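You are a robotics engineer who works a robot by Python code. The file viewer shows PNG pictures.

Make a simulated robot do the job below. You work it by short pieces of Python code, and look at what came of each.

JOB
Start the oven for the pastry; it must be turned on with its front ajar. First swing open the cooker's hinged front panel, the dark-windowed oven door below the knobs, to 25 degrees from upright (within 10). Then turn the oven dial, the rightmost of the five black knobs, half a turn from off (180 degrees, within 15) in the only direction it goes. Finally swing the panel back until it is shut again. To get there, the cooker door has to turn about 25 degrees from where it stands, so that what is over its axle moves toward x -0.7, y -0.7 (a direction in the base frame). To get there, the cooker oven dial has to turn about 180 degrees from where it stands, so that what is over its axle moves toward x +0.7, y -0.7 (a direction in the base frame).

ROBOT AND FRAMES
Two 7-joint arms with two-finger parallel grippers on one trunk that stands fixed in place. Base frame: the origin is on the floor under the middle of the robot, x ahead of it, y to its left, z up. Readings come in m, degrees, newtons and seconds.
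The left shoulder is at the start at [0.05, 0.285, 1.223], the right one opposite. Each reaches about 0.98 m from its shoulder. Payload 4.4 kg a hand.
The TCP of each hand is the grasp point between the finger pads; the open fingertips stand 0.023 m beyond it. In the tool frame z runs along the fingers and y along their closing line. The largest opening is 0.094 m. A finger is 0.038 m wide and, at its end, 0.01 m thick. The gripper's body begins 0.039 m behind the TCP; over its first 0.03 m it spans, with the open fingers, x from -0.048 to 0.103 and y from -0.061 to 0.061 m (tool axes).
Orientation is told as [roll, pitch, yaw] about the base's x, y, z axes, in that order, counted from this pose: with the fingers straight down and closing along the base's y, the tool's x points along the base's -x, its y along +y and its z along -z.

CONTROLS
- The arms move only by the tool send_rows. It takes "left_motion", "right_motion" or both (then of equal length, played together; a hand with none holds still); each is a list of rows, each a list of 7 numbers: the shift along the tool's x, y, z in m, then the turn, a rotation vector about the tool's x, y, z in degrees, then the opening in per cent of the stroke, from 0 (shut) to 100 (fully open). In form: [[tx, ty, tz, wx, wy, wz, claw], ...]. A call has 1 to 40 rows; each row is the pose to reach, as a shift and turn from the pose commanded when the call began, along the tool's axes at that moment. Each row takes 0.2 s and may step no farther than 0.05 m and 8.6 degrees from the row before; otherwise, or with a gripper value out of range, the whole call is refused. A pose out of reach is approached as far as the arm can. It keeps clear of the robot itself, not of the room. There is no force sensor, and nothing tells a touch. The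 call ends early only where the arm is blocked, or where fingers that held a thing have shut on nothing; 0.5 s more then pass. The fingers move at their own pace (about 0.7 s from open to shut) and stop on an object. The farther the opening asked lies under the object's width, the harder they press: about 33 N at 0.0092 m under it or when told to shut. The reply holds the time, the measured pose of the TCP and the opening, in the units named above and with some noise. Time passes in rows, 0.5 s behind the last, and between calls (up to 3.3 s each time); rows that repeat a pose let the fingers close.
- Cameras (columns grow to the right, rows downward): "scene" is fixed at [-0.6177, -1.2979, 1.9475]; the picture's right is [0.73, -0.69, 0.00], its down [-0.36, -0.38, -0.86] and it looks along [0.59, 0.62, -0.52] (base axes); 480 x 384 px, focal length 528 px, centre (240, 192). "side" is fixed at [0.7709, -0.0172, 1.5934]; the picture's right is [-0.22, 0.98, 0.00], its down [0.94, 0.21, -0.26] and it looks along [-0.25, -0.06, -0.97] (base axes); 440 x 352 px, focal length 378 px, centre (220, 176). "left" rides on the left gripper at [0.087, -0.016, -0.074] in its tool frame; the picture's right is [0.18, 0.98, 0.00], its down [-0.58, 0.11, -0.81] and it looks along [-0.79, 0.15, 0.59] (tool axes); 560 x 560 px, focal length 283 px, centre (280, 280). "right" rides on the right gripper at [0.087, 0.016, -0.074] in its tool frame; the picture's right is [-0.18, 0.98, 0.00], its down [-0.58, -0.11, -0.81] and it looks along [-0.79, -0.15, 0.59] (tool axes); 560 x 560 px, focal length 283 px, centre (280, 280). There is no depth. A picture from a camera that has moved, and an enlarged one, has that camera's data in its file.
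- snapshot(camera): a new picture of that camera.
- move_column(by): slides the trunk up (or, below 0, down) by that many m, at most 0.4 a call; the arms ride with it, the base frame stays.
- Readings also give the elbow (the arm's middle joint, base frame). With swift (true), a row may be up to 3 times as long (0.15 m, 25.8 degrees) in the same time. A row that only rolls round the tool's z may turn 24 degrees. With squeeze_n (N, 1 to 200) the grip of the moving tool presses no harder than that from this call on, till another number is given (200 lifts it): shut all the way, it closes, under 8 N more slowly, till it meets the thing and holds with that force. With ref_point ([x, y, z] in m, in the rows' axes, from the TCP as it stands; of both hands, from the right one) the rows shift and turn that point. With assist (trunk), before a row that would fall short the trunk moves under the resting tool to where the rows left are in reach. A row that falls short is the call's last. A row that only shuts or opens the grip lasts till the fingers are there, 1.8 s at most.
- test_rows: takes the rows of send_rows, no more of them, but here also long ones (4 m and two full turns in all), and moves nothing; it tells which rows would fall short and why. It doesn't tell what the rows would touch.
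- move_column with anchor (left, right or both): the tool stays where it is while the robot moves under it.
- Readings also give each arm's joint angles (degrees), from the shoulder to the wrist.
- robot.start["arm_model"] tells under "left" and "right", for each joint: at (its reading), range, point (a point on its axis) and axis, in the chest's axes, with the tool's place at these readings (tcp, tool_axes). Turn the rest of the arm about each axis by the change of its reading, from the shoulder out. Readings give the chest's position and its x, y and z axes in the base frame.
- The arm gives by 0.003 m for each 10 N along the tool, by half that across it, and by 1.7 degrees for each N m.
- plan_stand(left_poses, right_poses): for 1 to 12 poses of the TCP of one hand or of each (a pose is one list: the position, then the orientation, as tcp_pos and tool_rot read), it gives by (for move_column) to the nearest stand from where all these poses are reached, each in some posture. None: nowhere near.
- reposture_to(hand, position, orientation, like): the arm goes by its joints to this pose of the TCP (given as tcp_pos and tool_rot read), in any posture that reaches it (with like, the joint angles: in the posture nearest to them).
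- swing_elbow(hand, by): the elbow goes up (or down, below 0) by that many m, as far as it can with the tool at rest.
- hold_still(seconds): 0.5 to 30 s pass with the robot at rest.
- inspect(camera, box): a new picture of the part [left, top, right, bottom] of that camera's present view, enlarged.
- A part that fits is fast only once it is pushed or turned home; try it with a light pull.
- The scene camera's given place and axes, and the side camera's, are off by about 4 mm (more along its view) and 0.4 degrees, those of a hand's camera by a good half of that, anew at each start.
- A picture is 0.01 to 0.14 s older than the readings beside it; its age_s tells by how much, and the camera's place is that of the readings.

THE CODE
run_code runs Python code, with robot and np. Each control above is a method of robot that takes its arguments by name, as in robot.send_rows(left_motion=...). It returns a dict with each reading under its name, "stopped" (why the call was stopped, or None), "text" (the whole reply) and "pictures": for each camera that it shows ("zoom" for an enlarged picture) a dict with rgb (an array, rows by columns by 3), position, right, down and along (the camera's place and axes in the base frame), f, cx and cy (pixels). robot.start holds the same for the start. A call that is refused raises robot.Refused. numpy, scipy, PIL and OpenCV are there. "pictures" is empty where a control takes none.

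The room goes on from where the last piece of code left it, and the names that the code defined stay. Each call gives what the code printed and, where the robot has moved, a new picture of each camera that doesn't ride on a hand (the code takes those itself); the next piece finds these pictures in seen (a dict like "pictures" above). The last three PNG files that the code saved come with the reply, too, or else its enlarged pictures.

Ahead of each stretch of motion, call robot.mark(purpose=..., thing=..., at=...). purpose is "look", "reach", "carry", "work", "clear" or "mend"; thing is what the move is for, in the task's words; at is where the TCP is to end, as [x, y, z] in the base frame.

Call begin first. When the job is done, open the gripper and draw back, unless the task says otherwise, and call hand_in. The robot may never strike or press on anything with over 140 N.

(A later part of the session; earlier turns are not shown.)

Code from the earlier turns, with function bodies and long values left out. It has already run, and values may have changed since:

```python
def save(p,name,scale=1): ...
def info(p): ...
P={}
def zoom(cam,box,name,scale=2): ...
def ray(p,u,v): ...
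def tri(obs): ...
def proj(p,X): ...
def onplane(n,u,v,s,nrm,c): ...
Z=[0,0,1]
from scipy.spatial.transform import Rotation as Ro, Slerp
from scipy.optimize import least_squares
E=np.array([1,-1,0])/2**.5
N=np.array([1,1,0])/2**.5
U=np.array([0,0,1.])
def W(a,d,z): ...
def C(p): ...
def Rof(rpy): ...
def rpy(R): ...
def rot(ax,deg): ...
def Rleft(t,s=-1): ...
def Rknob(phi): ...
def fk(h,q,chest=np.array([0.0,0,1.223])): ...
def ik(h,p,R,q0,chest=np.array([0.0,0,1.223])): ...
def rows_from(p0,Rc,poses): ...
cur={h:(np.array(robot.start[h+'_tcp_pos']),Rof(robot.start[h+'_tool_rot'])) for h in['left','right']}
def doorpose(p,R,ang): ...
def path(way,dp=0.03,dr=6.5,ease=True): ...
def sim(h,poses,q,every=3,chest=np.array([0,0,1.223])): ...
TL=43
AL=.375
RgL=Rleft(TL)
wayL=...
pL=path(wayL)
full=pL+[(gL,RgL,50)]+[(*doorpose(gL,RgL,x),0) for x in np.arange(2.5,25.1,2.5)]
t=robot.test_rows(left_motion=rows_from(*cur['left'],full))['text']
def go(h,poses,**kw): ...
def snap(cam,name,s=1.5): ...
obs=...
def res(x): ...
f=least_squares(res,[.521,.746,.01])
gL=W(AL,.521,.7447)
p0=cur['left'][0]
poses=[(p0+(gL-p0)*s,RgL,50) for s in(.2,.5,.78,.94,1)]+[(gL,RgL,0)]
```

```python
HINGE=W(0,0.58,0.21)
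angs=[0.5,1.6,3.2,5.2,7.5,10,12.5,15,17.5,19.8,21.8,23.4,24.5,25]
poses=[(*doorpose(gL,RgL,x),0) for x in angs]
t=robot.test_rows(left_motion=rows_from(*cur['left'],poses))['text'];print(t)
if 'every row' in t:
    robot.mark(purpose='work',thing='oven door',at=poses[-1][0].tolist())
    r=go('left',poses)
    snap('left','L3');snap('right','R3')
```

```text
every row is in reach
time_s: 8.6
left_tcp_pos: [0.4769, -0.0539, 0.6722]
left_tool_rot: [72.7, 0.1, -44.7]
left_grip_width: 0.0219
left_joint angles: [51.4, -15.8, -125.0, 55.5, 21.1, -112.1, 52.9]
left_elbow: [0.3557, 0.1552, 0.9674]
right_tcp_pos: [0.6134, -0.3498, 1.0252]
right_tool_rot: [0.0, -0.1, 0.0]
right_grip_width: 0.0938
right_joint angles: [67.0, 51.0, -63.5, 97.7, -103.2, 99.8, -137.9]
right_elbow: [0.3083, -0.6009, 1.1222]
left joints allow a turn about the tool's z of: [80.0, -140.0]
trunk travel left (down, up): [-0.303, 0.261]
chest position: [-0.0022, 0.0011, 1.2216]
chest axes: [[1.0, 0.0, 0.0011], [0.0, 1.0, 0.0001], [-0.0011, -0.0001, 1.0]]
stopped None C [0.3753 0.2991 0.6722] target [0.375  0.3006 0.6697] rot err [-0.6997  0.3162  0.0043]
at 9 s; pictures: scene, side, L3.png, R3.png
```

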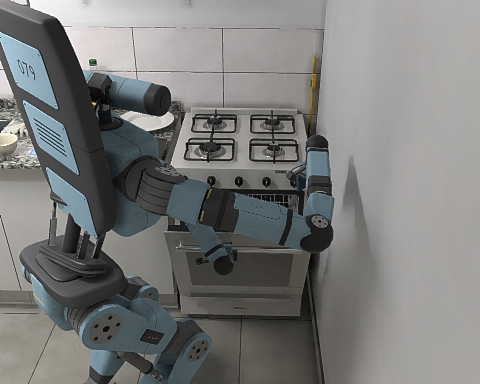

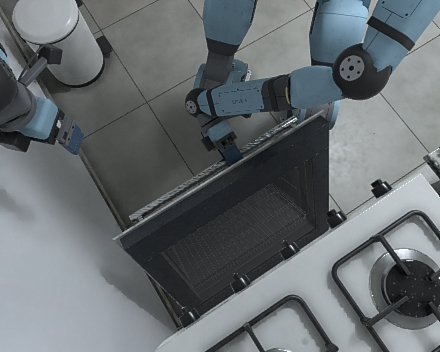

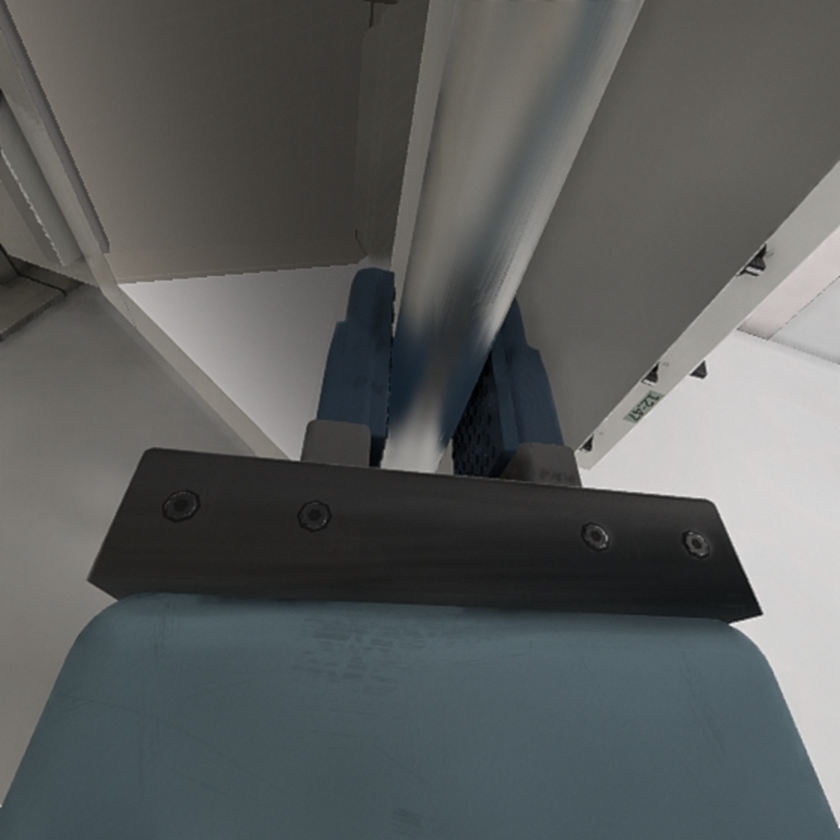

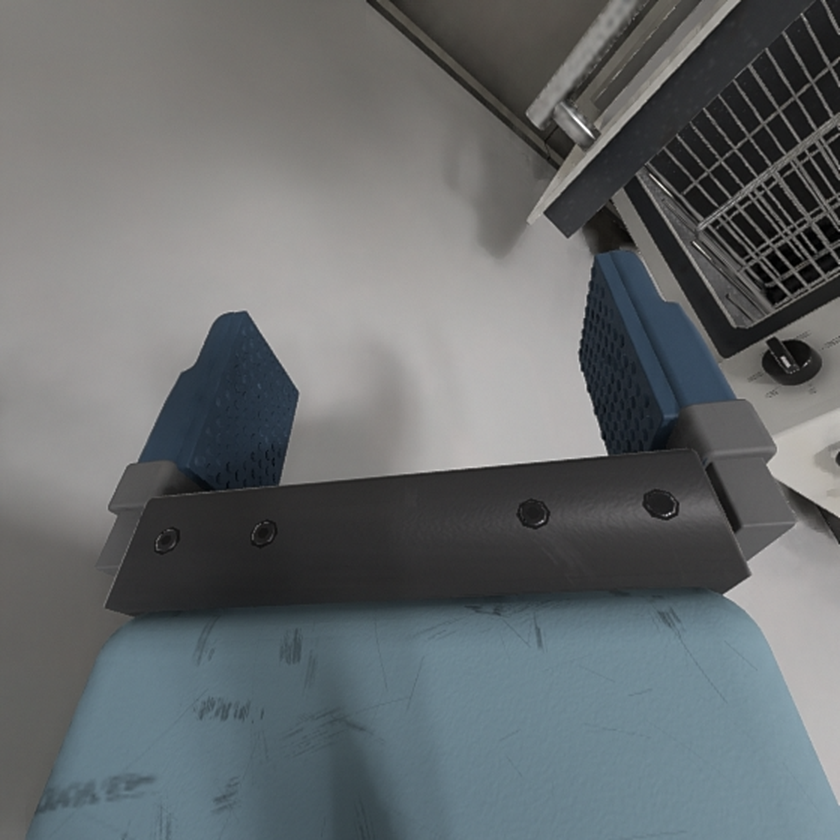

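```python
P['side3']=seen['side'];P['scene3']=seen['scene']
c=tri([('R3',528,222,1.5),('side3',113,238,1),('scene3',310,252,1)]);print('top corner',C(c[0]),c[1])
c=tri([('R3',528,222,1.5),('side3',113,238,1)]);print('top corner',C(c[0]),c[1])
cc=C(c[0]);print('angle',np.degrees(np.arctan2(.57-cc[1],cc[2]-.205)))
c=tri([('R3',536,122,1.5),('side3',130,219,1)]);print('handle end',C(c[0]),c[1])
c=tri([('R3',568,238,1.5),('side3',127,250,1)]);print('inner slab corner',C(c[0]),c[1])
k=W(.648,.531,.836)
Rk=Rknob(-180)
sl=Slerp([0,1],Ro.from_matrix([cur['right'][1],Rk]))
wayR=[(*cur['right'],100),(W(.655,.37,.985),sl(.5).as_matrix(),60),(W(.648,.47,.90),sl(.88).as_matrix(),40),(W(.648,.502,.838),Rk,35)]
pR=path(wayR)
for p,Rr,g in pR:
    cam=[C(p+Rr@np.array([x,y,z])) for x in(.07,.115) for y in(-.01,.04) for z in(-.055,-.11)]
    body=[C(p+Rr@np.array([x,y,z])) for x in(-.048,.05) for y in(-.065,.065) for z in(-.039,-.1)]
    print(C(p).round(3),'cam lo',np.min(cam,0).round(3),'hi',np.max(cam,0).round(3),'amax',np.max(body,0)[0].round(3))
full=pR+[(k,Rk,35)]+[(k,Rknob(-180+x),0) for x in np.arange(15,181,15)]
print(len(full),robot.test_rows(right_motion=rows_from(*cur['right'],full))['text'])
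zoom('side',[90,190,220,340],'sd',2);zoom('side',[0,30,110,170],'sg',2)
```

```text
top corner [0.7237 0.3304 0.6765] [0.0265, 0.0109, 0.0222]
top corner [0.7182 0.3315 0.7289] [0.0012, 0.0012]
angle 24.477057016830408
handle end [0.6696 0.3007 0.6743] [0.0006, 0.0006]
inner slab corner [0.7058 0.3721 0.7307] [0.003, 0.003]
[0.681 0.197 1.023] cam lo [0.57  0.104 1.074] hi [0.638 0.173 1.131] amax 0.76
[0.678 0.215 1.02 ] cam lo [0.566 0.113 1.063] hi [0.636 0.185 1.124] amax 0.756
[0.674 0.24  1.017] cam lo [0.561 0.126 1.047] hi [0.633 0.202 1.113] amax 0.751
[0.67  0.264 1.013] cam lo [0.558 0.14  1.03 ] hi [0.63  0.22  1.101] amax 0.746
[0.666 0.288 1.008] cam lo [0.556 0.155 1.013] hi [0.628 0.238 1.087] amax 0.741
[0.663 0.311 1.003] cam lo [0.554 0.171 0.995] hi [0.628 0.255 1.071] amax 0.737
[0.66  0.334 0.998] cam lo [0.554 0.188 0.976] hi [0.627 0.273 1.054] amax 0.733
[0.657 0.355 0.991] cam lo [0.555 0.206 0.956] hi [0.628 0.291 1.035] amax 0.729
[0.654 0.375 0.983] cam lo [0.558 0.224 0.936] hi [0.629 0.309 1.014] amax 0.725
[0.652 0.394 0.974] cam lo [0.562 0.243 0.915] hi [0.631 0.326 0.991] amax 0.722
[0.651 0.412 0.963] cam lo [0.566 0.263 0.893] hi [0.634 0.343 0.967] amax 0.72
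[0.65  0.429 0.949] cam lo [0.572 0.283 0.869] hi [0.637 0.361 0.94 ] amax 0.717
[0.649 0.445 0.934] cam lo [0.579 0.304 0.844] hi [0.641 0.378 0.91 ] amax 0.716
[0.648 0.46  0.915] cam lo [0.586 0.326 0.817] hi [0.645 0.395 0.878] amax 0.715
[0.648 0.474 0.893] cam lo [0.594 0.348 0.787] hi [0.65  0.412 0.843] amax 0.714
[0.648 0.488 0.868] cam lo [0.6   0.368 0.757] hi [0.654 0.429 0.808] amax 0.713
[0.648 0.497 0.848] cam lo [0.606 0.384 0.734] hi [0.657 0.441 0.781] amax 0.713
[0.648 0.502 0.838] cam lo [0.608 0.392 0.723] hi [0.658 0.447 0.768] amax 0.713
31 every row is in reach
sd {'position': [0.7709, -0.0172, 1.5934], 'right': [-0.2182, 0.9759, 0.0], 'down': [0.9432, 0.2109, -0.2568], 'along': [-0.2507, -0.0561, -0.9665], 'f': 887.1, 'cx': 372.5, 'cy': -32.9, 'age_s': 0.111, 'rgb': (352, 440, 3)}
sg {'position': [0.7709, -0.0172, 1.5934], 'right': [-0.2182, 0.9759, 0.0], 'down': [0.9432, 0.2109, -0.2568], 'along': [-0.2507, -0.0561, -0.9665], 'f': 950.4, 'cx': 553.1, 'cy': 367.1, 'age_s': 0.111, 'rgb': (352, 440, 3)}
at 9 s; pictures: scene, side, sd.png, sg.png
```

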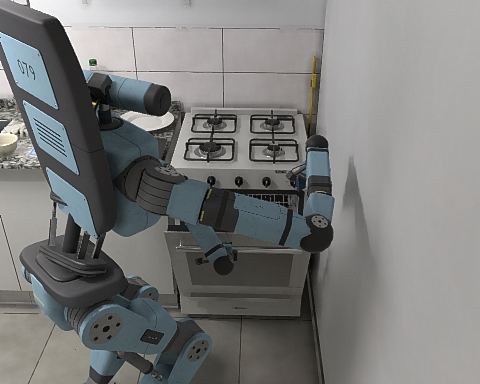

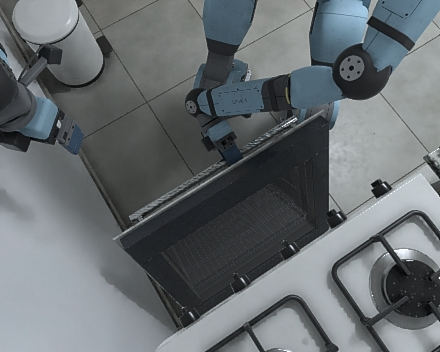

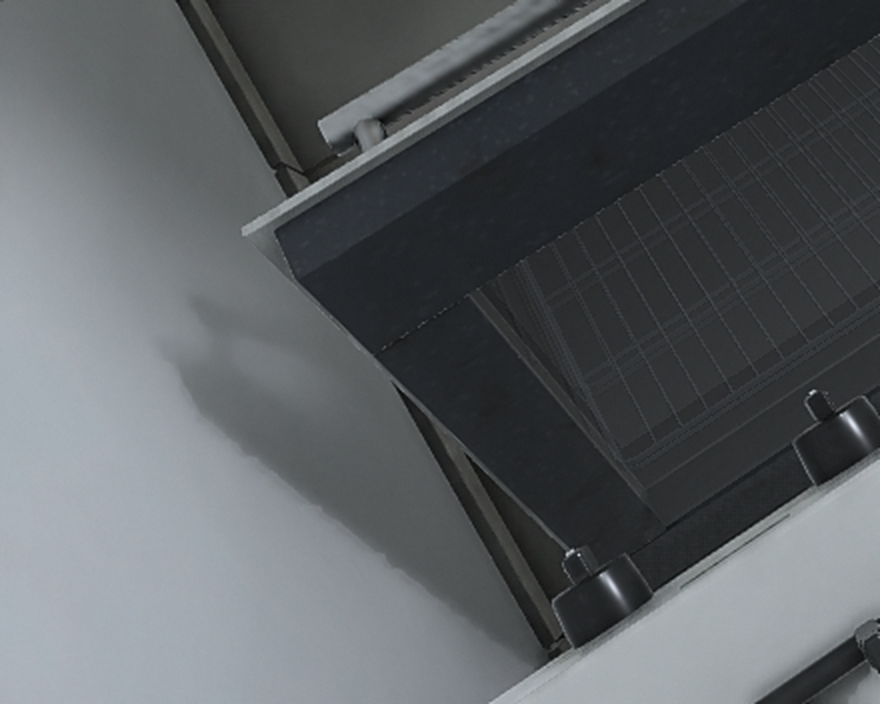

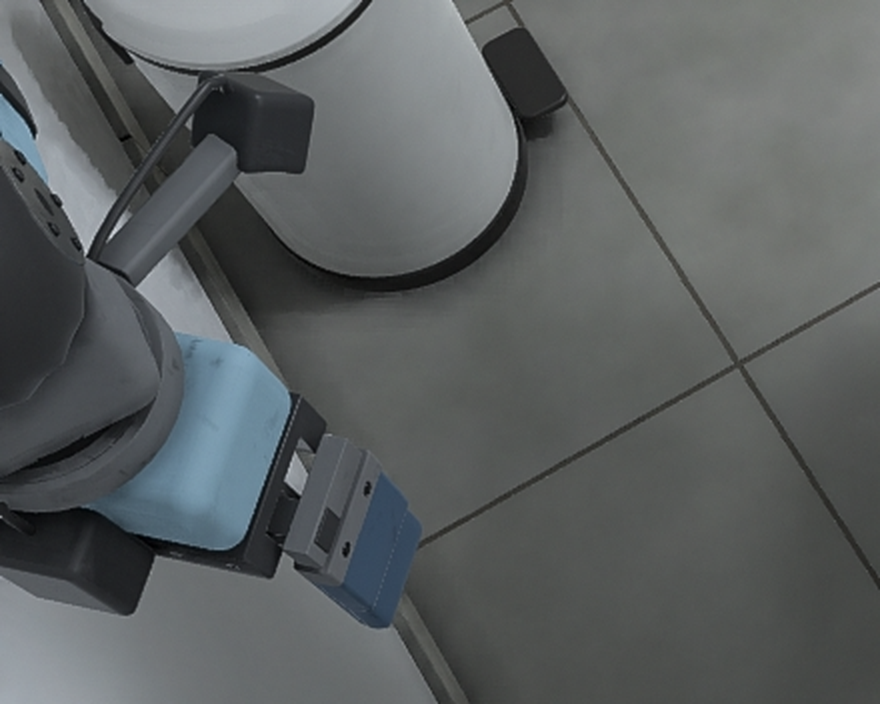

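```python
wayR=[(*cur['right'],100),(W(.655,.37,.98),sl(.5).as_matrix(),60),(W(.648,.472,.89),sl(.88).as_matrix(),38),(W(.648,.508,.837),Rk,32)]
pR=path(wayR)
t=robot.test_rows(right_motion=rows_from(*cur['right'],pR+[(k,Rk,32)]+[(k,Rknob(-180+x),0) for x in np.arange(15,181,15)]))['text'];print(t)
if 'every row' in t:
    robot.mark(purpose='reach',thing='oven dial',at=k.tolist())
    r=go('right',pR)
    snap('right','R4');zoom('side',[150,265,230,335],'s4',2);zoom('right',[190,120,390,320],'R4z',1.5)
```

```text
every row is in reach
time_s: 12.8
left_tcp_pos: [0.4764, -0.0543, 0.6718]
left_tool_rot: [72.3, 0.1, -44.9]
left_grip_width: 0.0219
left_joint angles: [51.3, -15.8, -124.9, 55.5, 21.0, -111.8, 53.0]
left_elbow: [0.3557, 0.1552, 0.9674]
right_tcp_pos: [0.8177, -0.0998, 0.8367]
right_tool_rot: [-40.0, -89.8, 85.1]
right_grip_width: 0.0308
right_joint angles: [56.2, 18.3, -82.1, 48.8, -142.4, -25.8, -153.2]
right_elbow: [0.3899, -0.3963, 0.999]
right joints allow a turn about the tool's z of: [340.0, -30.0]
trunk travel left (down, up): [-0.303, 0.261]
chest position: [-0.0008, -0.0003, 1.2234]
chest axes: [[1.0, 0.0, 0.0008], [0.0, 1.0, 0.0], [-0.0008, 0.0, 1.0]]
stopped None C [0.6488 0.5076 0.8367] target [0.648 0.508 0.837] rot err [-0.1     0.1531 -0.1287]
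s4 {'position': [0.7709, -0.0172, 1.5934], 'right': [-0.2182, 0.9759, 0.0], 'down': [0.9432, 0.2109, -0.2568], 'along': [-0.2507, -0.0561, -0.9665], 'f': 1900.9, 'cx': 370.9, 'cy': -447.5, 'age_s': 0.123, 'rgb': (352, 440, 3)}
R4z {'position': [0.7551, -0.1406, 0.7495], 'right': [-0.6983, 0.6924, 0.1816], 'down': [-0.4903, -0.6474, 0.5834], 'along': [0.5215, 0.3184, 0.7916], 'f': 793.4, 'cx': 252.0, 'cy': 448.0, 'age_s': 0.055, 'rgb': (560, 560, 3)}
at 13 s; pictures: scene, side, R4.png, s4.png, R4z.png
```

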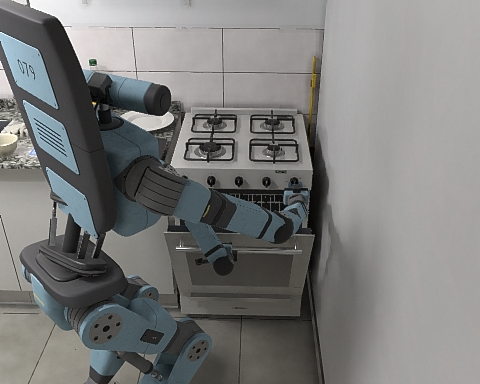

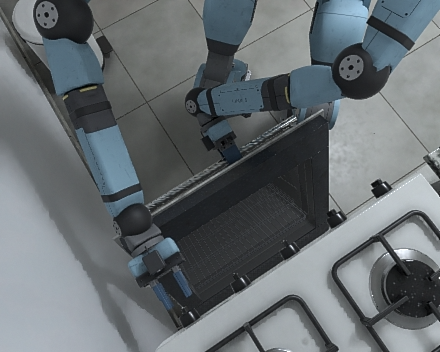

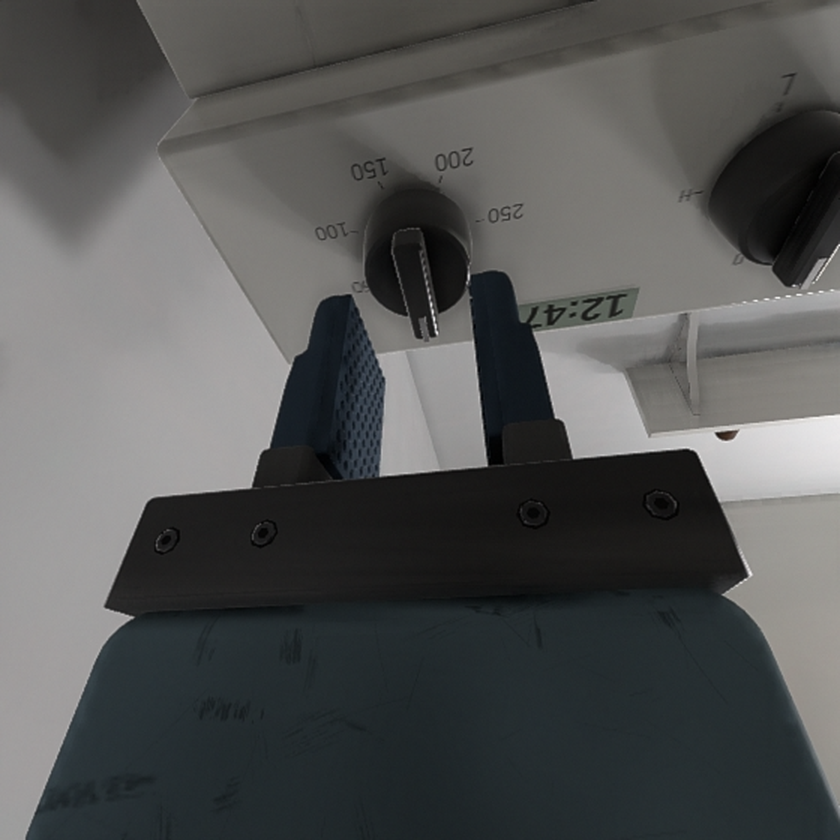

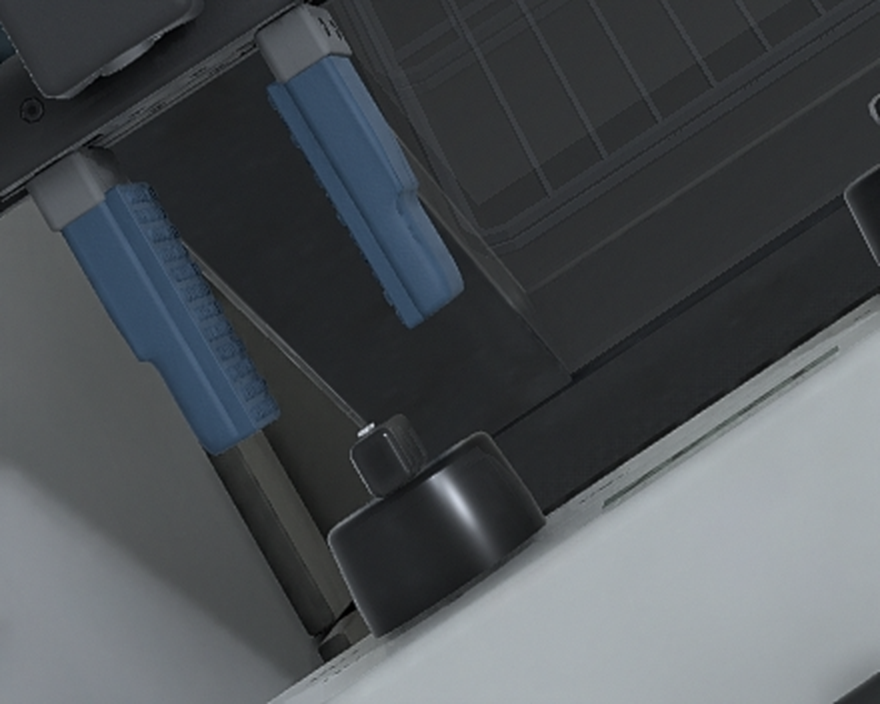

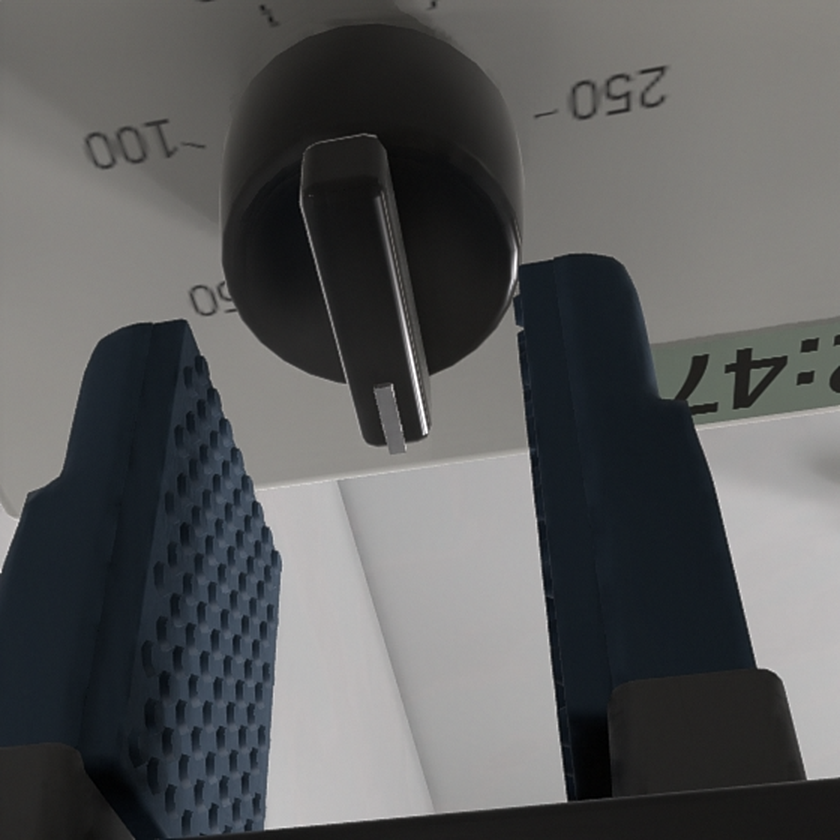

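```python
for nm,o in [('mark',[('R4z',390,420,1.5),('rk',610,526,1.5)]),('mark',[('R4z',390,420,1.5),('s4',365,430,2)]),('mark3',[('R4z',390,420,1.5),('s4',365,430,2),('rk',610,526,1.5)]),
 ('bar bottom',[('R4z',343,190,1.5),('rk',545,425,1.5)]),('bar top',[('R4z',397,442,1.5),('rk',632,548,1.5)]),
 ('tick250',[('R4z',546,114,1.5),('rk',768,469,1.5)]),('tick100',[('R4z',193,144,1.5),('rk',519,577,1.5)]),
 ('tip low +a',[('R4z',187,320,1.5),('s4',281,417,2)]),('tip up +a',[('R4z',280,555,1.5),('s4',252,436,2)])]:
    c=tri(o);print(nm,C(c[0]),c[1])
for u,v in[(187,320),(522,266),(280,555)]: print('tip',C(onplane('R4z',u,v,1.5,N,.531)))
for u,v in[(252,436),(410,329)]: print('tip side',C(onplane('s4',u,v,2,Z,.853)))
for u,v in[(350,450),(386,426),(378,500)]: print('bar side',C(onplane('s4',u,v,2,Z,.853)))
for u,v in[(326,533),(485,430),(376,638),(547,520)]: print('knob side',C(onplane('s4',u,v,2,Z,.835)))
for u,v in[(302,195),(385,183),(367,445),(428,437)]: print('bar',C(onplane('R4z',u,v,1.5,N,.5445)))
pts=np.array([C(onplane('R4z',u,v,1.5,N,.556)) for u,v in[(222,255),(240,315),(285,362),(335,382),(440,372),(485,335),(515,280),(455,163),(265,178)]])
f=least_squares(lambda x:np.hypot(pts[:,0]-x[0],pts[:,2]-x[1])-x[2],[.648,.835,.017]);print('circle',f.x,f.fun)
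```

```text
mark [0.6492 0.5434 0.845 ] [0.0002, 0.0002]
mark [0.648  0.5429 0.8442] [0.001, 0.001]
mark3 [0.6485 0.5432 0.8448] [0.0006, 0.0015, 0.0009]
bar bottom [0.6487 0.5452 0.8157] [0.0, 0.0]
bar top [0.6489 0.5453 0.8503] [0.0002, 0.0002]
tick250 [0.6266 0.5765 0.8291] [0.0001, 0.0001]
tick100 [0.6706 0.577  0.8251] [0.0002, 0.0002]
tip low +a [0.6637 0.5323 0.8183] [0.0012, 0.0012]
tip up +a [0.6642 0.5326 0.8542] [0.0003, 0.0003]
tip [0.6645 0.531  0.8179]
tip [0.6319 0.531  0.8178]
tip [0.664  0.531  0.8526]
tip side [0.6641 0.5328 0.853 ]
tip side [0.6298 0.5323 0.853 ]
bar side [0.6501 0.5445 0.853 ]
bar side [0.6424 0.5445 0.853 ]
bar side [0.6502 0.5547 0.853 ]
knob side [0.6638 0.5551 0.835 ]
knob side [0.629  0.5554 0.835 ]
knob side [0.6653 0.5759 0.835 ]
knob side [0.6275 0.5753 0.835 ]
bar [0.6528 0.5445 0.815 ]
bar [0.6443 0.5445 0.8153]
bar [0.6527 0.5445 0.8494]
bar [0.6451 0.5445 0.8495]
circle [0.6493 0.8333 0.017 ] [ 0.0004 -0.0001 -0.0001 -0.0002  0.0001 -0.0002  0.0003 -0.0002 -0.0002]
at 13 s; pictures: none, as the robot has not moved
```

```python
k=W(.6483,.5293,.834)
robot.mark(purpose='reach',thing='oven dial',at=k.tolist())
p0=cur['right'][0]
poses=[(p0+(k-p0)*s,Rk,g) for s,g in((.35,29),(.75,26),(.95,24),(1,24))]+[(k,Rk,0)]
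r=go('right',poses)
zoom('side',[150,265,230,335],'s5',2);zoom('right',[170,110,410,350],'R5z',1.5)
```

```text
time_s: 14.4
left_tcp_pos: [0.4768, -0.0538, 0.6721]
left_tool_rot: [72.3, 0.1, -44.9]
left_grip_width: 0.0219
left_joint angles: [51.3, -15.8, -124.9, 55.5, 21.0, -111.8, 53.0]
left_elbow: [0.3557, 0.1552, 0.9674]
right_tcp_pos: [0.8335, -0.0865, 0.836]
right_tool_rot: [-15.8, -89.7, 60.6]
right_grip_width: 0.0088
right_joint angles: [57.3, 14.5, -83.0, 43.0, -142.6, -27.1, -151.7]
right_elbow: [0.3973, -0.3693, 1.0019]
right joints allow a turn about the tool's z of: [330.0, -30.0]
trunk travel left (down, up): [-0.303, 0.261]
chest position: [-0.0005, -0.0005, 1.2234]
chest axes: [[1.0, 0.0, 0.0006], [0.0, 1.0, 0.0002], [-0.0006, -0.0002, 1.0]]
stopped None C [0.6505 0.5282 0.836 ] target [0.6483 0.5293 0.834 ] rot err [ 0.2     0.2888 -0.0812]
s5 {'position': [0.7709, -0.0172, 1.5934], 'right': [-0.2182, 0.9759, 0.0], 'down': [0.9432, 0.2109, -0.2568], 'along': [-0.2507, -0.0561, -0.9665], 'f': 1900.9, 'cx': 370.9, 'cy': -447.5, 'age_s': 0.062, 'rgb': (352, 440, 3)}
R5z {'position': [0.7682, -0.1258, 0.7478], 'right': [-0.6911, 0.6989, 0.1842], 'down': [-0.4949, -0.6433, 0.5842], 'along': [0.5268, 0.3126, 0.7905], 'f': 661.2, 'cx': 256.7, 'cy': 396.7, 'age_s': 0.027, 'rgb': (560, 560, 3)}
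at 14 s; pictures: scene, side, s5.png, R5z.png
```

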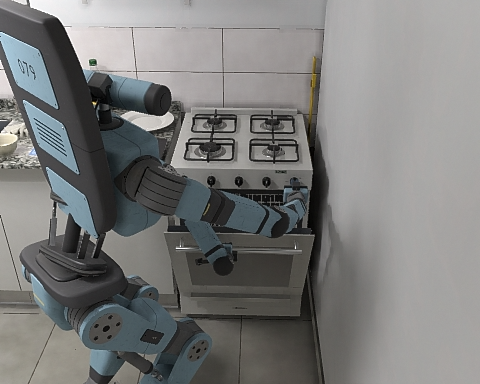

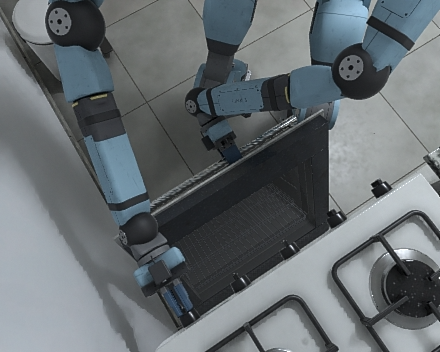

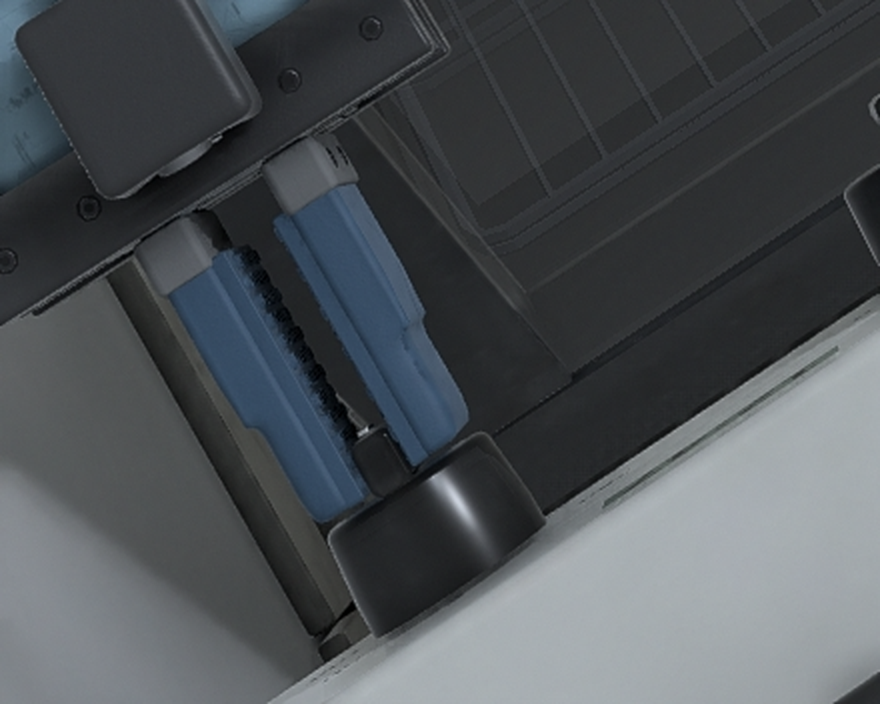

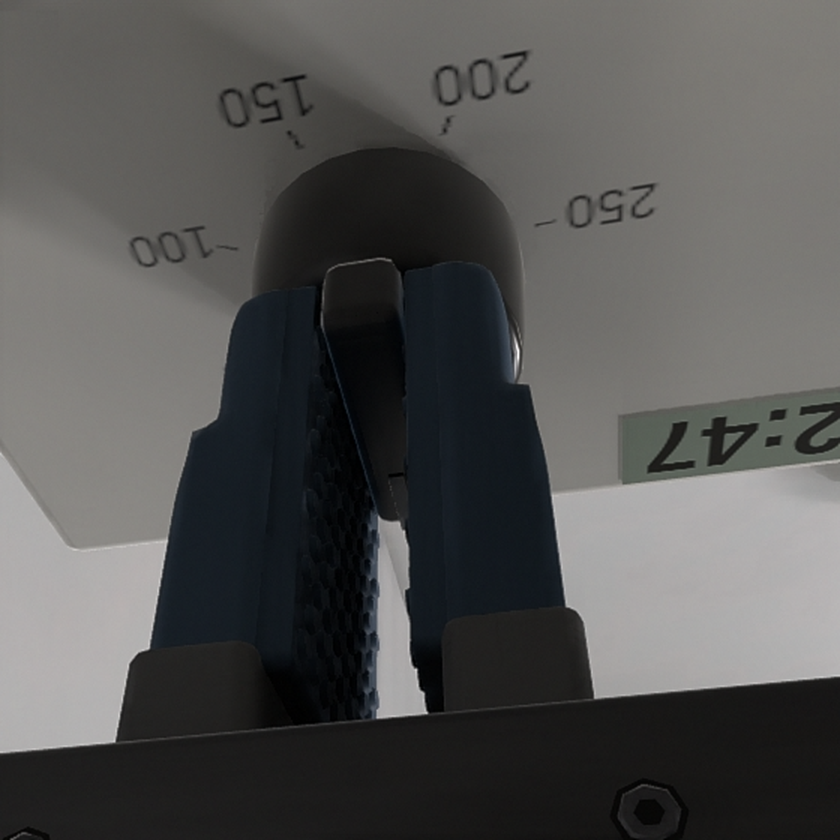

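```python
ax=W(.6492,.5293,.834)
def kp(x): return (ax+rot(N,x)@(U*.0012),Rknob(-180+x),0)
robot.mark(purpose='work',thing='oven dial',at=kp(180)[0].tolist())
r=go('right',[kp(x) for x in(4,11,19,25)])
err=np.degrees(Ro.from_matrix(kp(25)[1].T@Rof(r['right_tool_rot'])).as_rotvec())
if r['stopped'] is None and r['right_grip_width']<0.0115 and abs(err[2])<3:
    r=go('right',[kp(x) for x in(32,44,58,72,86,100,114,128,142,155,166,175,180)])
zoom('side',[150,265,230,335],'s6',2);zoom('right',[170,110,410,350],'R6z',1.5)
```

```text
time_s: 15.6
left_tcp_pos: [0.4767, -0.0539, 0.6721]
left_tool_rot: [72.2, 0.0, -44.9]
left_grip_width: 0.0219
left_joint angles: [51.3, -15.8, -124.9, 55.6, 21.0, -111.8, 53.0]
left_elbow: [0.3557, 0.1552, 0.9674]
right_tcp_pos: [0.8338, -0.0868, 0.836]
right_tool_rot: [89.8, -64.9, -45.0]
right_grip_width: 0.0089
right_joint angles: [58.9, 14.6, -87.4, 42.7, -136.7, -28.4, -128.7]
right_elbow: [0.4038, -0.3735, 1.01]
right joints allow a turn about the tool's z of: [310.0, -50.0]
trunk travel left (down, up): [-0.303, 0.261]
chest position: [-0.0003, -0.0005, 1.2234]
chest axes: [[1.0, 0.0, 0.0003], [0.0, 1.0, 0.0002], [-0.0003, -0.0002, 1.0]]
stopped None C [0.651  0.5282 0.836 ] target [0.6497 0.5293 0.8351] rot err [0.2    0.0002 0.1   ]
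time_s: 18.5
left_tcp_pos: [0.4764, -0.0541, 0.6719]
left_tool_rot: [72.2, 0.0, -44.9]
left_grip_width: 0.0219
left_joint angles: [51.3, -15.8, -124.9, 55.5, 21.0, -111.9, 53.0]
left_elbow: [0.3557, 0.1552, 0.9674]
right_tcp_pos: [0.8337, -0.0858, 0.8311]
right_tool_rot: [-19.2, 89.5, -154.3]
right_grip_width: 0.0089
right_joint angles: [65.9, 13.4, -107.8, 42.3, -111.9, -34.5, 18.7]
right_elbow: [0.4228, -0.3654, 1.0493]
right joints allow a turn about the tool's z of: [150.0, -210.0]
trunk travel left (down, up): [-0.303, 0.261]
chest position: [0.0, -0.0006, 1.2243]
chest axes: [[1.0, 0.0, -0.0001], [0.0, 1.0, 0.0], [0.0001, 0.0, 1.0]]
stopped None C [0.6502 0.5288 0.8311] target [0.6492 0.5293 0.8328] rot err [-0.1    -0.472   0.1648]
s6 {'position': [0.7709, -0.0172, 1.5934], 'right': [-0.2182, 0.9759, 0.0], 'down': [0.9432, 0.2109, -0.2568], 'along': [-0.2507, -0.0561, -0.9665], 'f': 1900.9, 'cx': 370.9, 'cy': -447.5, 'age_s': 0.107, 'rgb': (352, 440, 3)}
R6z {'position': [0.7915, -0.1498, 0.9185], 'right': [0.6924, -0.6972, -0.1857], 'down': [-0.6515, -0.4936, -0.576], 'along': [0.31, 0.5199, -0.7961], 'f': 661.2, 'cx': 256.7, 'cy': 396.7, 'age_s': 0.039, 'rgb': (560, 560, 3)}
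at 19 s; pictures: scene, side, s6.png, R6z.png
```

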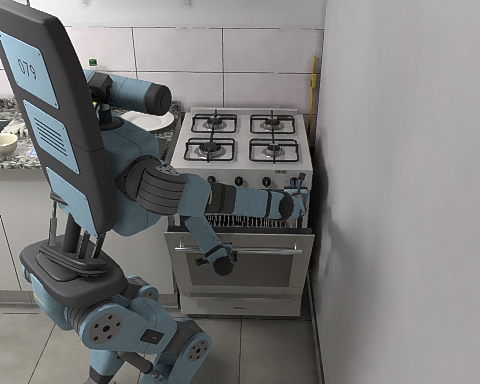

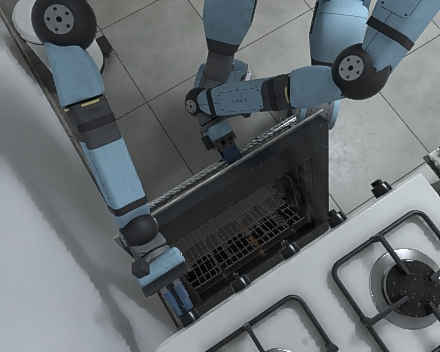

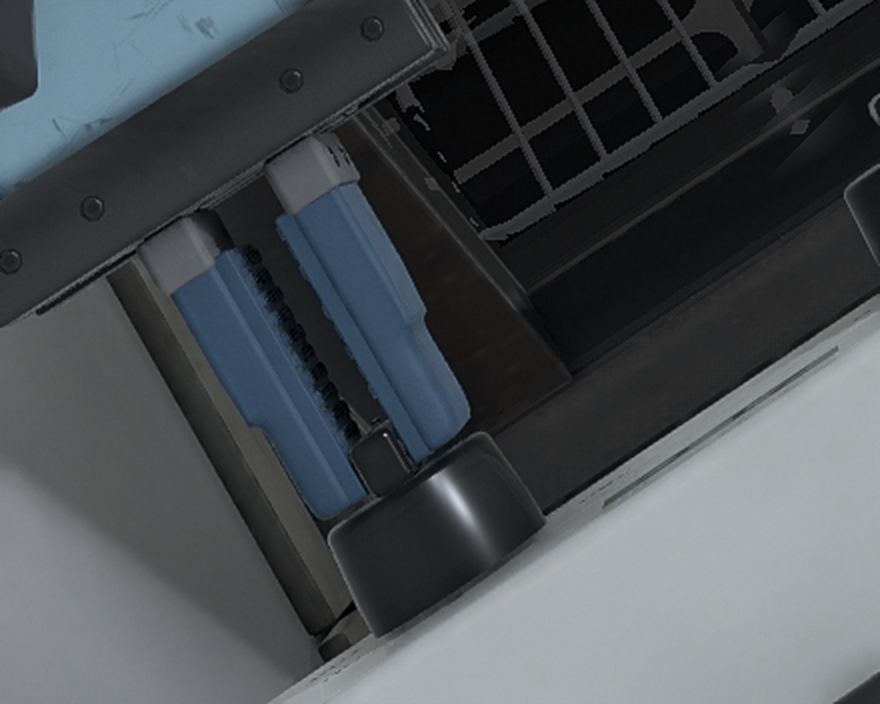

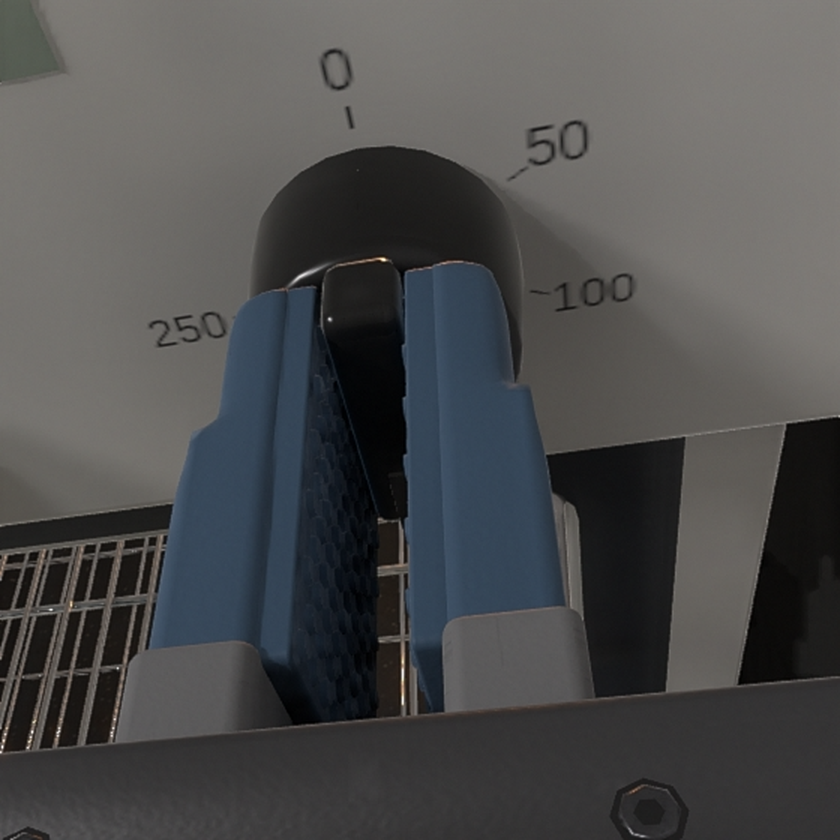

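```python
p0,Re=cur['right']
endR=W(.625,.41,.92)
poses=[(p0,Re,35),(p0-.008*N,Re,35),(p0-.026*N+.002*U,Re,38)]+path([(p0-.026*N+.002*U,Re,38),(W(.642,.462,.86),Re,55),(endR,Re,70)],ease=False,dp=.025)
t=robot.test_rows(right_motion=rows_from(*cur['right'],poses))['text'];print(t)
if 'every row' in t:
    robot.mark(purpose='clear',thing='oven dial',at=endR.tolist())
    r=go('right',poses)
    zoom('scene',[190,160,320,210],'s7',2);snap('right','R7')
```

```text
every row is in reach
time_s: 21.8
left_tcp_pos: [0.4763, -0.0543, 0.6717]
left_tool_rot: [72.1, 0.0, -44.9]
left_grip_width: 0.0219
left_joint angles: [51.2, -15.9, -124.9, 55.5, 21.0, -111.7, 53.0]
left_elbow: [0.3533, 0.154, 0.9649]
right_tcp_pos: [0.7304, -0.1494, 0.92]
right_tool_rot: [11.5, 89.8, -123.5]
right_grip_width: 0.0661
right_joint angles: [64.6, 38.2, -94.4, 82.7, -97.8, -22.0, -9.8]
right_elbow: [0.3614, -0.5287, 1.076]
right joints allow a turn about the tool's z of: [180.0, -210.0]
trunk travel left (down, up): [-0.303, 0.261]
chest position: [-0.0011, -0.0011, 1.2234]
chest axes: [[1.0, 0.0, 0.0007], [0.0, 1.0, 0.0001], [-0.0007, -0.0001, 1.0]]
stopped None C [0.6221 0.4108 0.92  ] target [0.625 0.41  0.92 ] rot err [-0.     -0.196  -0.0399]
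s7 {'position': [-0.6177, -1.2979, 1.9475], 'right': [0.7259, -0.6878, 0.0], 'down': [-0.3562, -0.3759, -0.8554], 'along': [0.5884, 0.6209, -0.5179], 'f': 1947.8, 'cx': 184.6, 'cy': 217.8, 'age_s': 0.103, 'rgb': (384, 480, 3)}
at 22 s; pictures: scene, side, s7.png, R7.png
```

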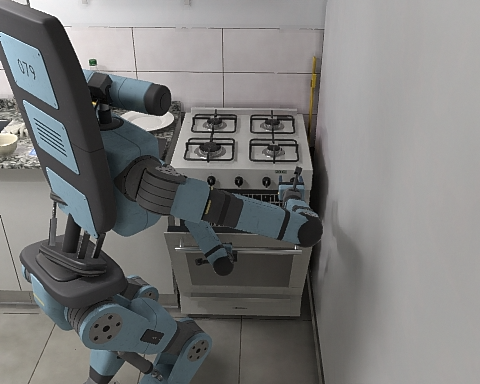

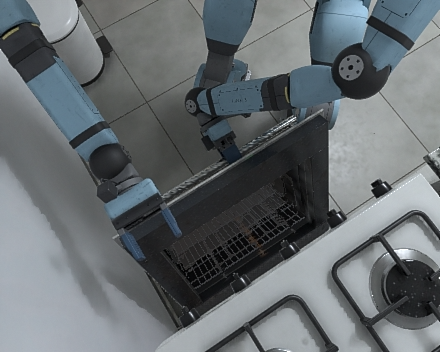

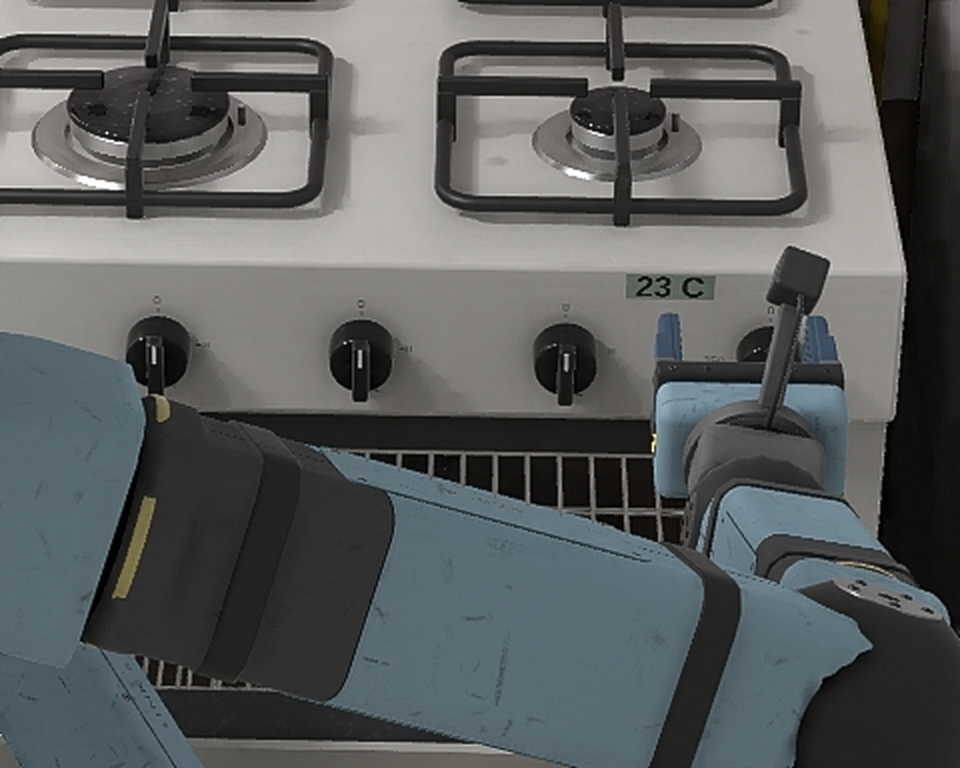

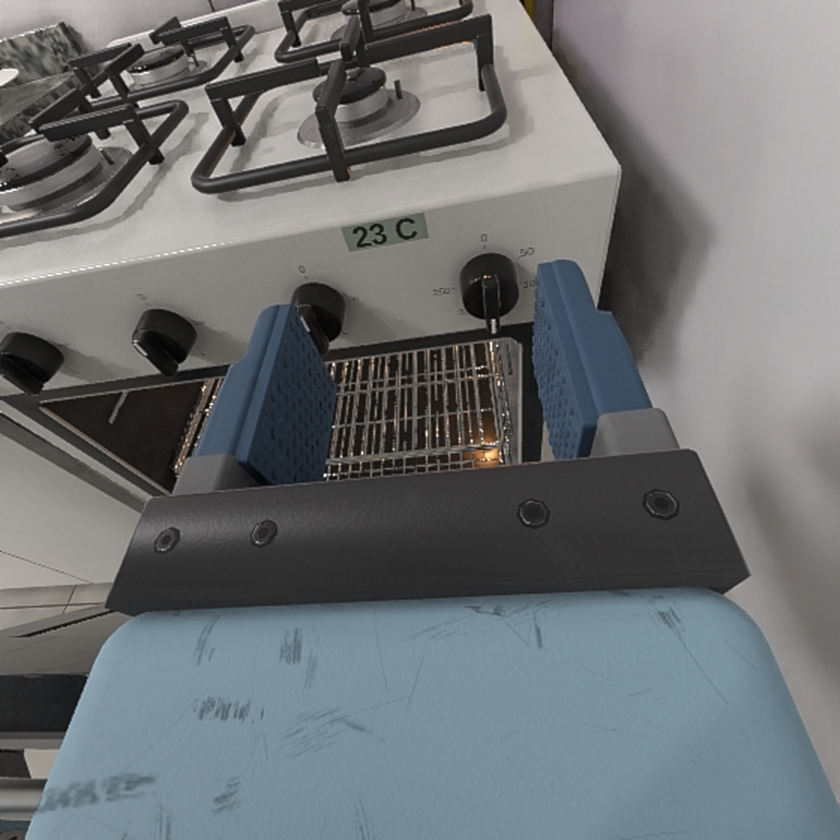

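```python
angs=[24.4,23.2,21.4,19.2,16.7,14.2,11.7,9.2,6.9,4.8,3.0,1.6,0.6,0.05,-0.15]
poses=[(*doorpose(gL,RgL,x),0) for x in angs]
t=robot.test_rows(left_motion=rows_from(*cur['left'],poses))['text'];print(t)
if 'every row' in t:
    robot.mark(purpose='work',thing='oven door',at=poses[-1][0].tolist())
    r=go('left',poses)
    snap('left','L8');zoom('side',[160,280,230,336],'s8',2)
```

```text
every row is in reach
time_s: 25.1
left_tcp_pos: [0.6324, 0.1018, 0.7438]
left_tool_rot: [47.4, 0.0, -45.1]
left_grip_width: 0.0219
left_joint angles: [67.4, 10.6, -111.9, 75.1, 32.1, -88.2, 40.1]
left_elbow: [0.4335, 0.344, 1.0571]
right_tcp_pos: [0.7305, -0.1489, 0.9195]
right_tool_rot: [-3.5, 89.8, -138.5]
right_grip_width: 0.0661
right_joint angles: [64.6, 38.2, -94.4, 82.7, -97.9, -22.0, -9.6]
right_elbow: [0.3614, -0.5287, 1.076]
left joints allow a turn about the tool's z of: [230.0, -180.0]
trunk travel left (down, up): [-0.303, 0.261]
chest position: [0.0012, 0.0005, 1.2249]
chest axes: [[1.0, 0.0, -0.0002], [0.0, 1.0, 0.0002], [0.0002, -0.0002, 1.0]]
stopped None C [0.3752 0.5192 0.7438] target [0.375  0.5224 0.7449] rot err [-0.55   -0.0733  0.068 ]
s8 {'position': [0.7709, -0.0172, 1.5934], 'right': [-0.2182, 0.9759, 0.0], 'down': [0.9432, 0.2109, -0.2568], 'along': [-0.2507, -0.0561, -0.9665], 'f': 2376.1, 'cx': 377.1, 'cy': -653.7, 'age_s': 0.061, 'rgb': (352, 440, 3)}
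at 25 s; pictures: scene, side, L8.png, s8.png
```

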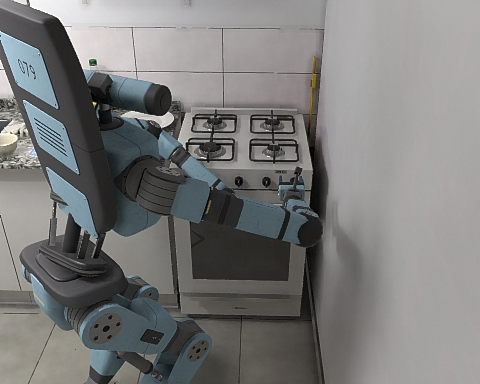

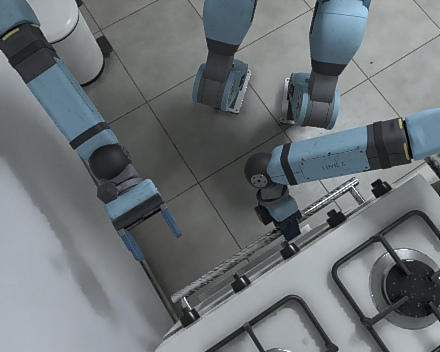

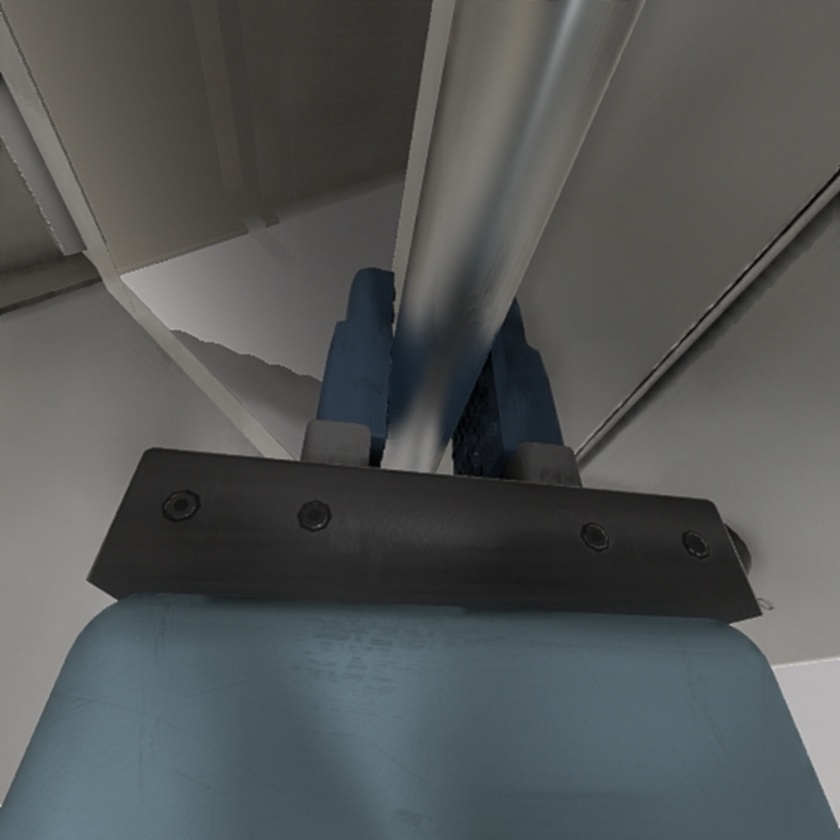

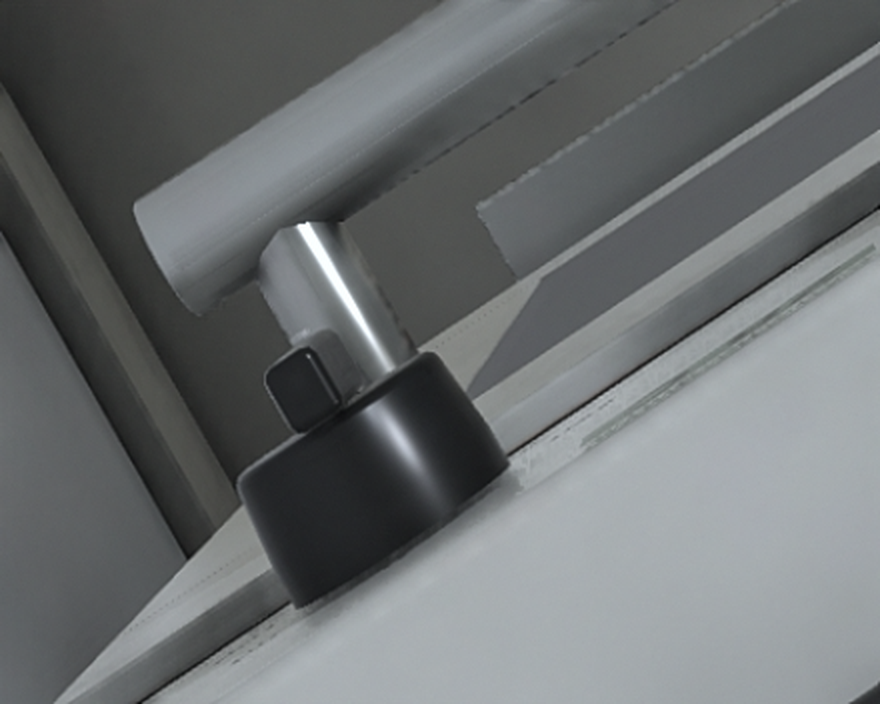

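```python
p0,Rc=cur['left'];zt=RgL[:,2]
poses=[(p0,Rc,48)]+[(gL-s*zt,RgL,g) for s,g in((.008,48),(.028,48),(.055,50),(.085,60),(.108,70),(.12,70))]
t=robot.test_rows(left_motion=rows_from(*cur['left'],poses))['text'];print(t)
if 'every row' in t:
    robot.mark(purpose='clear',thing='oven door handle',at=poses[-1][0].tolist())
    r=go('left',poses)
    zoom('side',[160,280,230,336],'s9',2);zoom('right',[215,120,385,290],'R9',1.5);zoom('side',[160,160,420,352],'s9b',2)
```

```text
every row is in reach
time_s: 27.4
left_tcp_pos: [0.5718, 0.0408, 0.8275]
left_tool_rot: [46.6, 0.2, -44.9]
left_grip_width: 0.0657
left_joint angles: [72.0, 8.2, -108.9, 88.3, 37.8, -101.9, 44.3]
left_elbow: [0.4477, 0.3253, 1.0849]
right_tcp_pos: [0.7305, -0.1488, 0.9197]
right_tool_rot: [2.5, 89.8, -132.6]
right_grip_width: 0.0661
right_joint angles: [64.7, 38.2, -94.4, 82.7, -97.8, -22.0, -9.7]
right_elbow: [0.3593, -0.5285, 1.0766]
left joints allow a turn about the tool's z of: [230.0, -180.0]
trunk travel left (down, up): [-0.303, 0.261]
chest position: [-0.0005, -0.0012, 1.2235]
chest axes: [[1.0, 0.0, 0.0], [0.0, 1.0, -0.0002], [0.0, 0.0002, 1.0]]
stopped None C [0.3755 0.4332 0.8275] target [0.375  0.4332 0.8265] rot err [0.4002 0.2098 0.0773]
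s9 {'position': [0.7709, -0.0172, 1.5934], 'right': [-0.2182, 0.9759, 0.0], 'down': [0.9432, 0.2109, -0.2568], 'along': [-0.2507, -0.0561, -0.9665], 'f': 2376.1, 'cx': 377.1, 'cy': -653.7, 'age_s': 0.101, 'rgb': (352, 440, 3)}
R9 {'position': [0.6901, -0.2116, 1.0064], 'right': [0.6934, -0.6968, -0.1835], 'down': [-0.6496, -0.4941, -0.5778], 'along': [0.3119, 0.5199, -0.7953], 'f': 933.4, 'cx': 214.1, 'cy': 527.1, 'age_s': 0.033, 'rgb': (560, 560, 3)}
s9b {'position': [0.7709, -0.0172, 1.5934], 'right': [-0.2182, 0.9759, 0.0], 'down': [0.9432, 0.2109, -0.2568], 'along': [-0.2507, -0.0561, -0.9665], 'f': 639.7, 'cx': 101.5, 'cy': 54.2, 'age_s': 0.101, 'rgb': (352, 440, 3)}
at 27 s; pictures: scene, side, s9.png, R9.png, s9b.png
```

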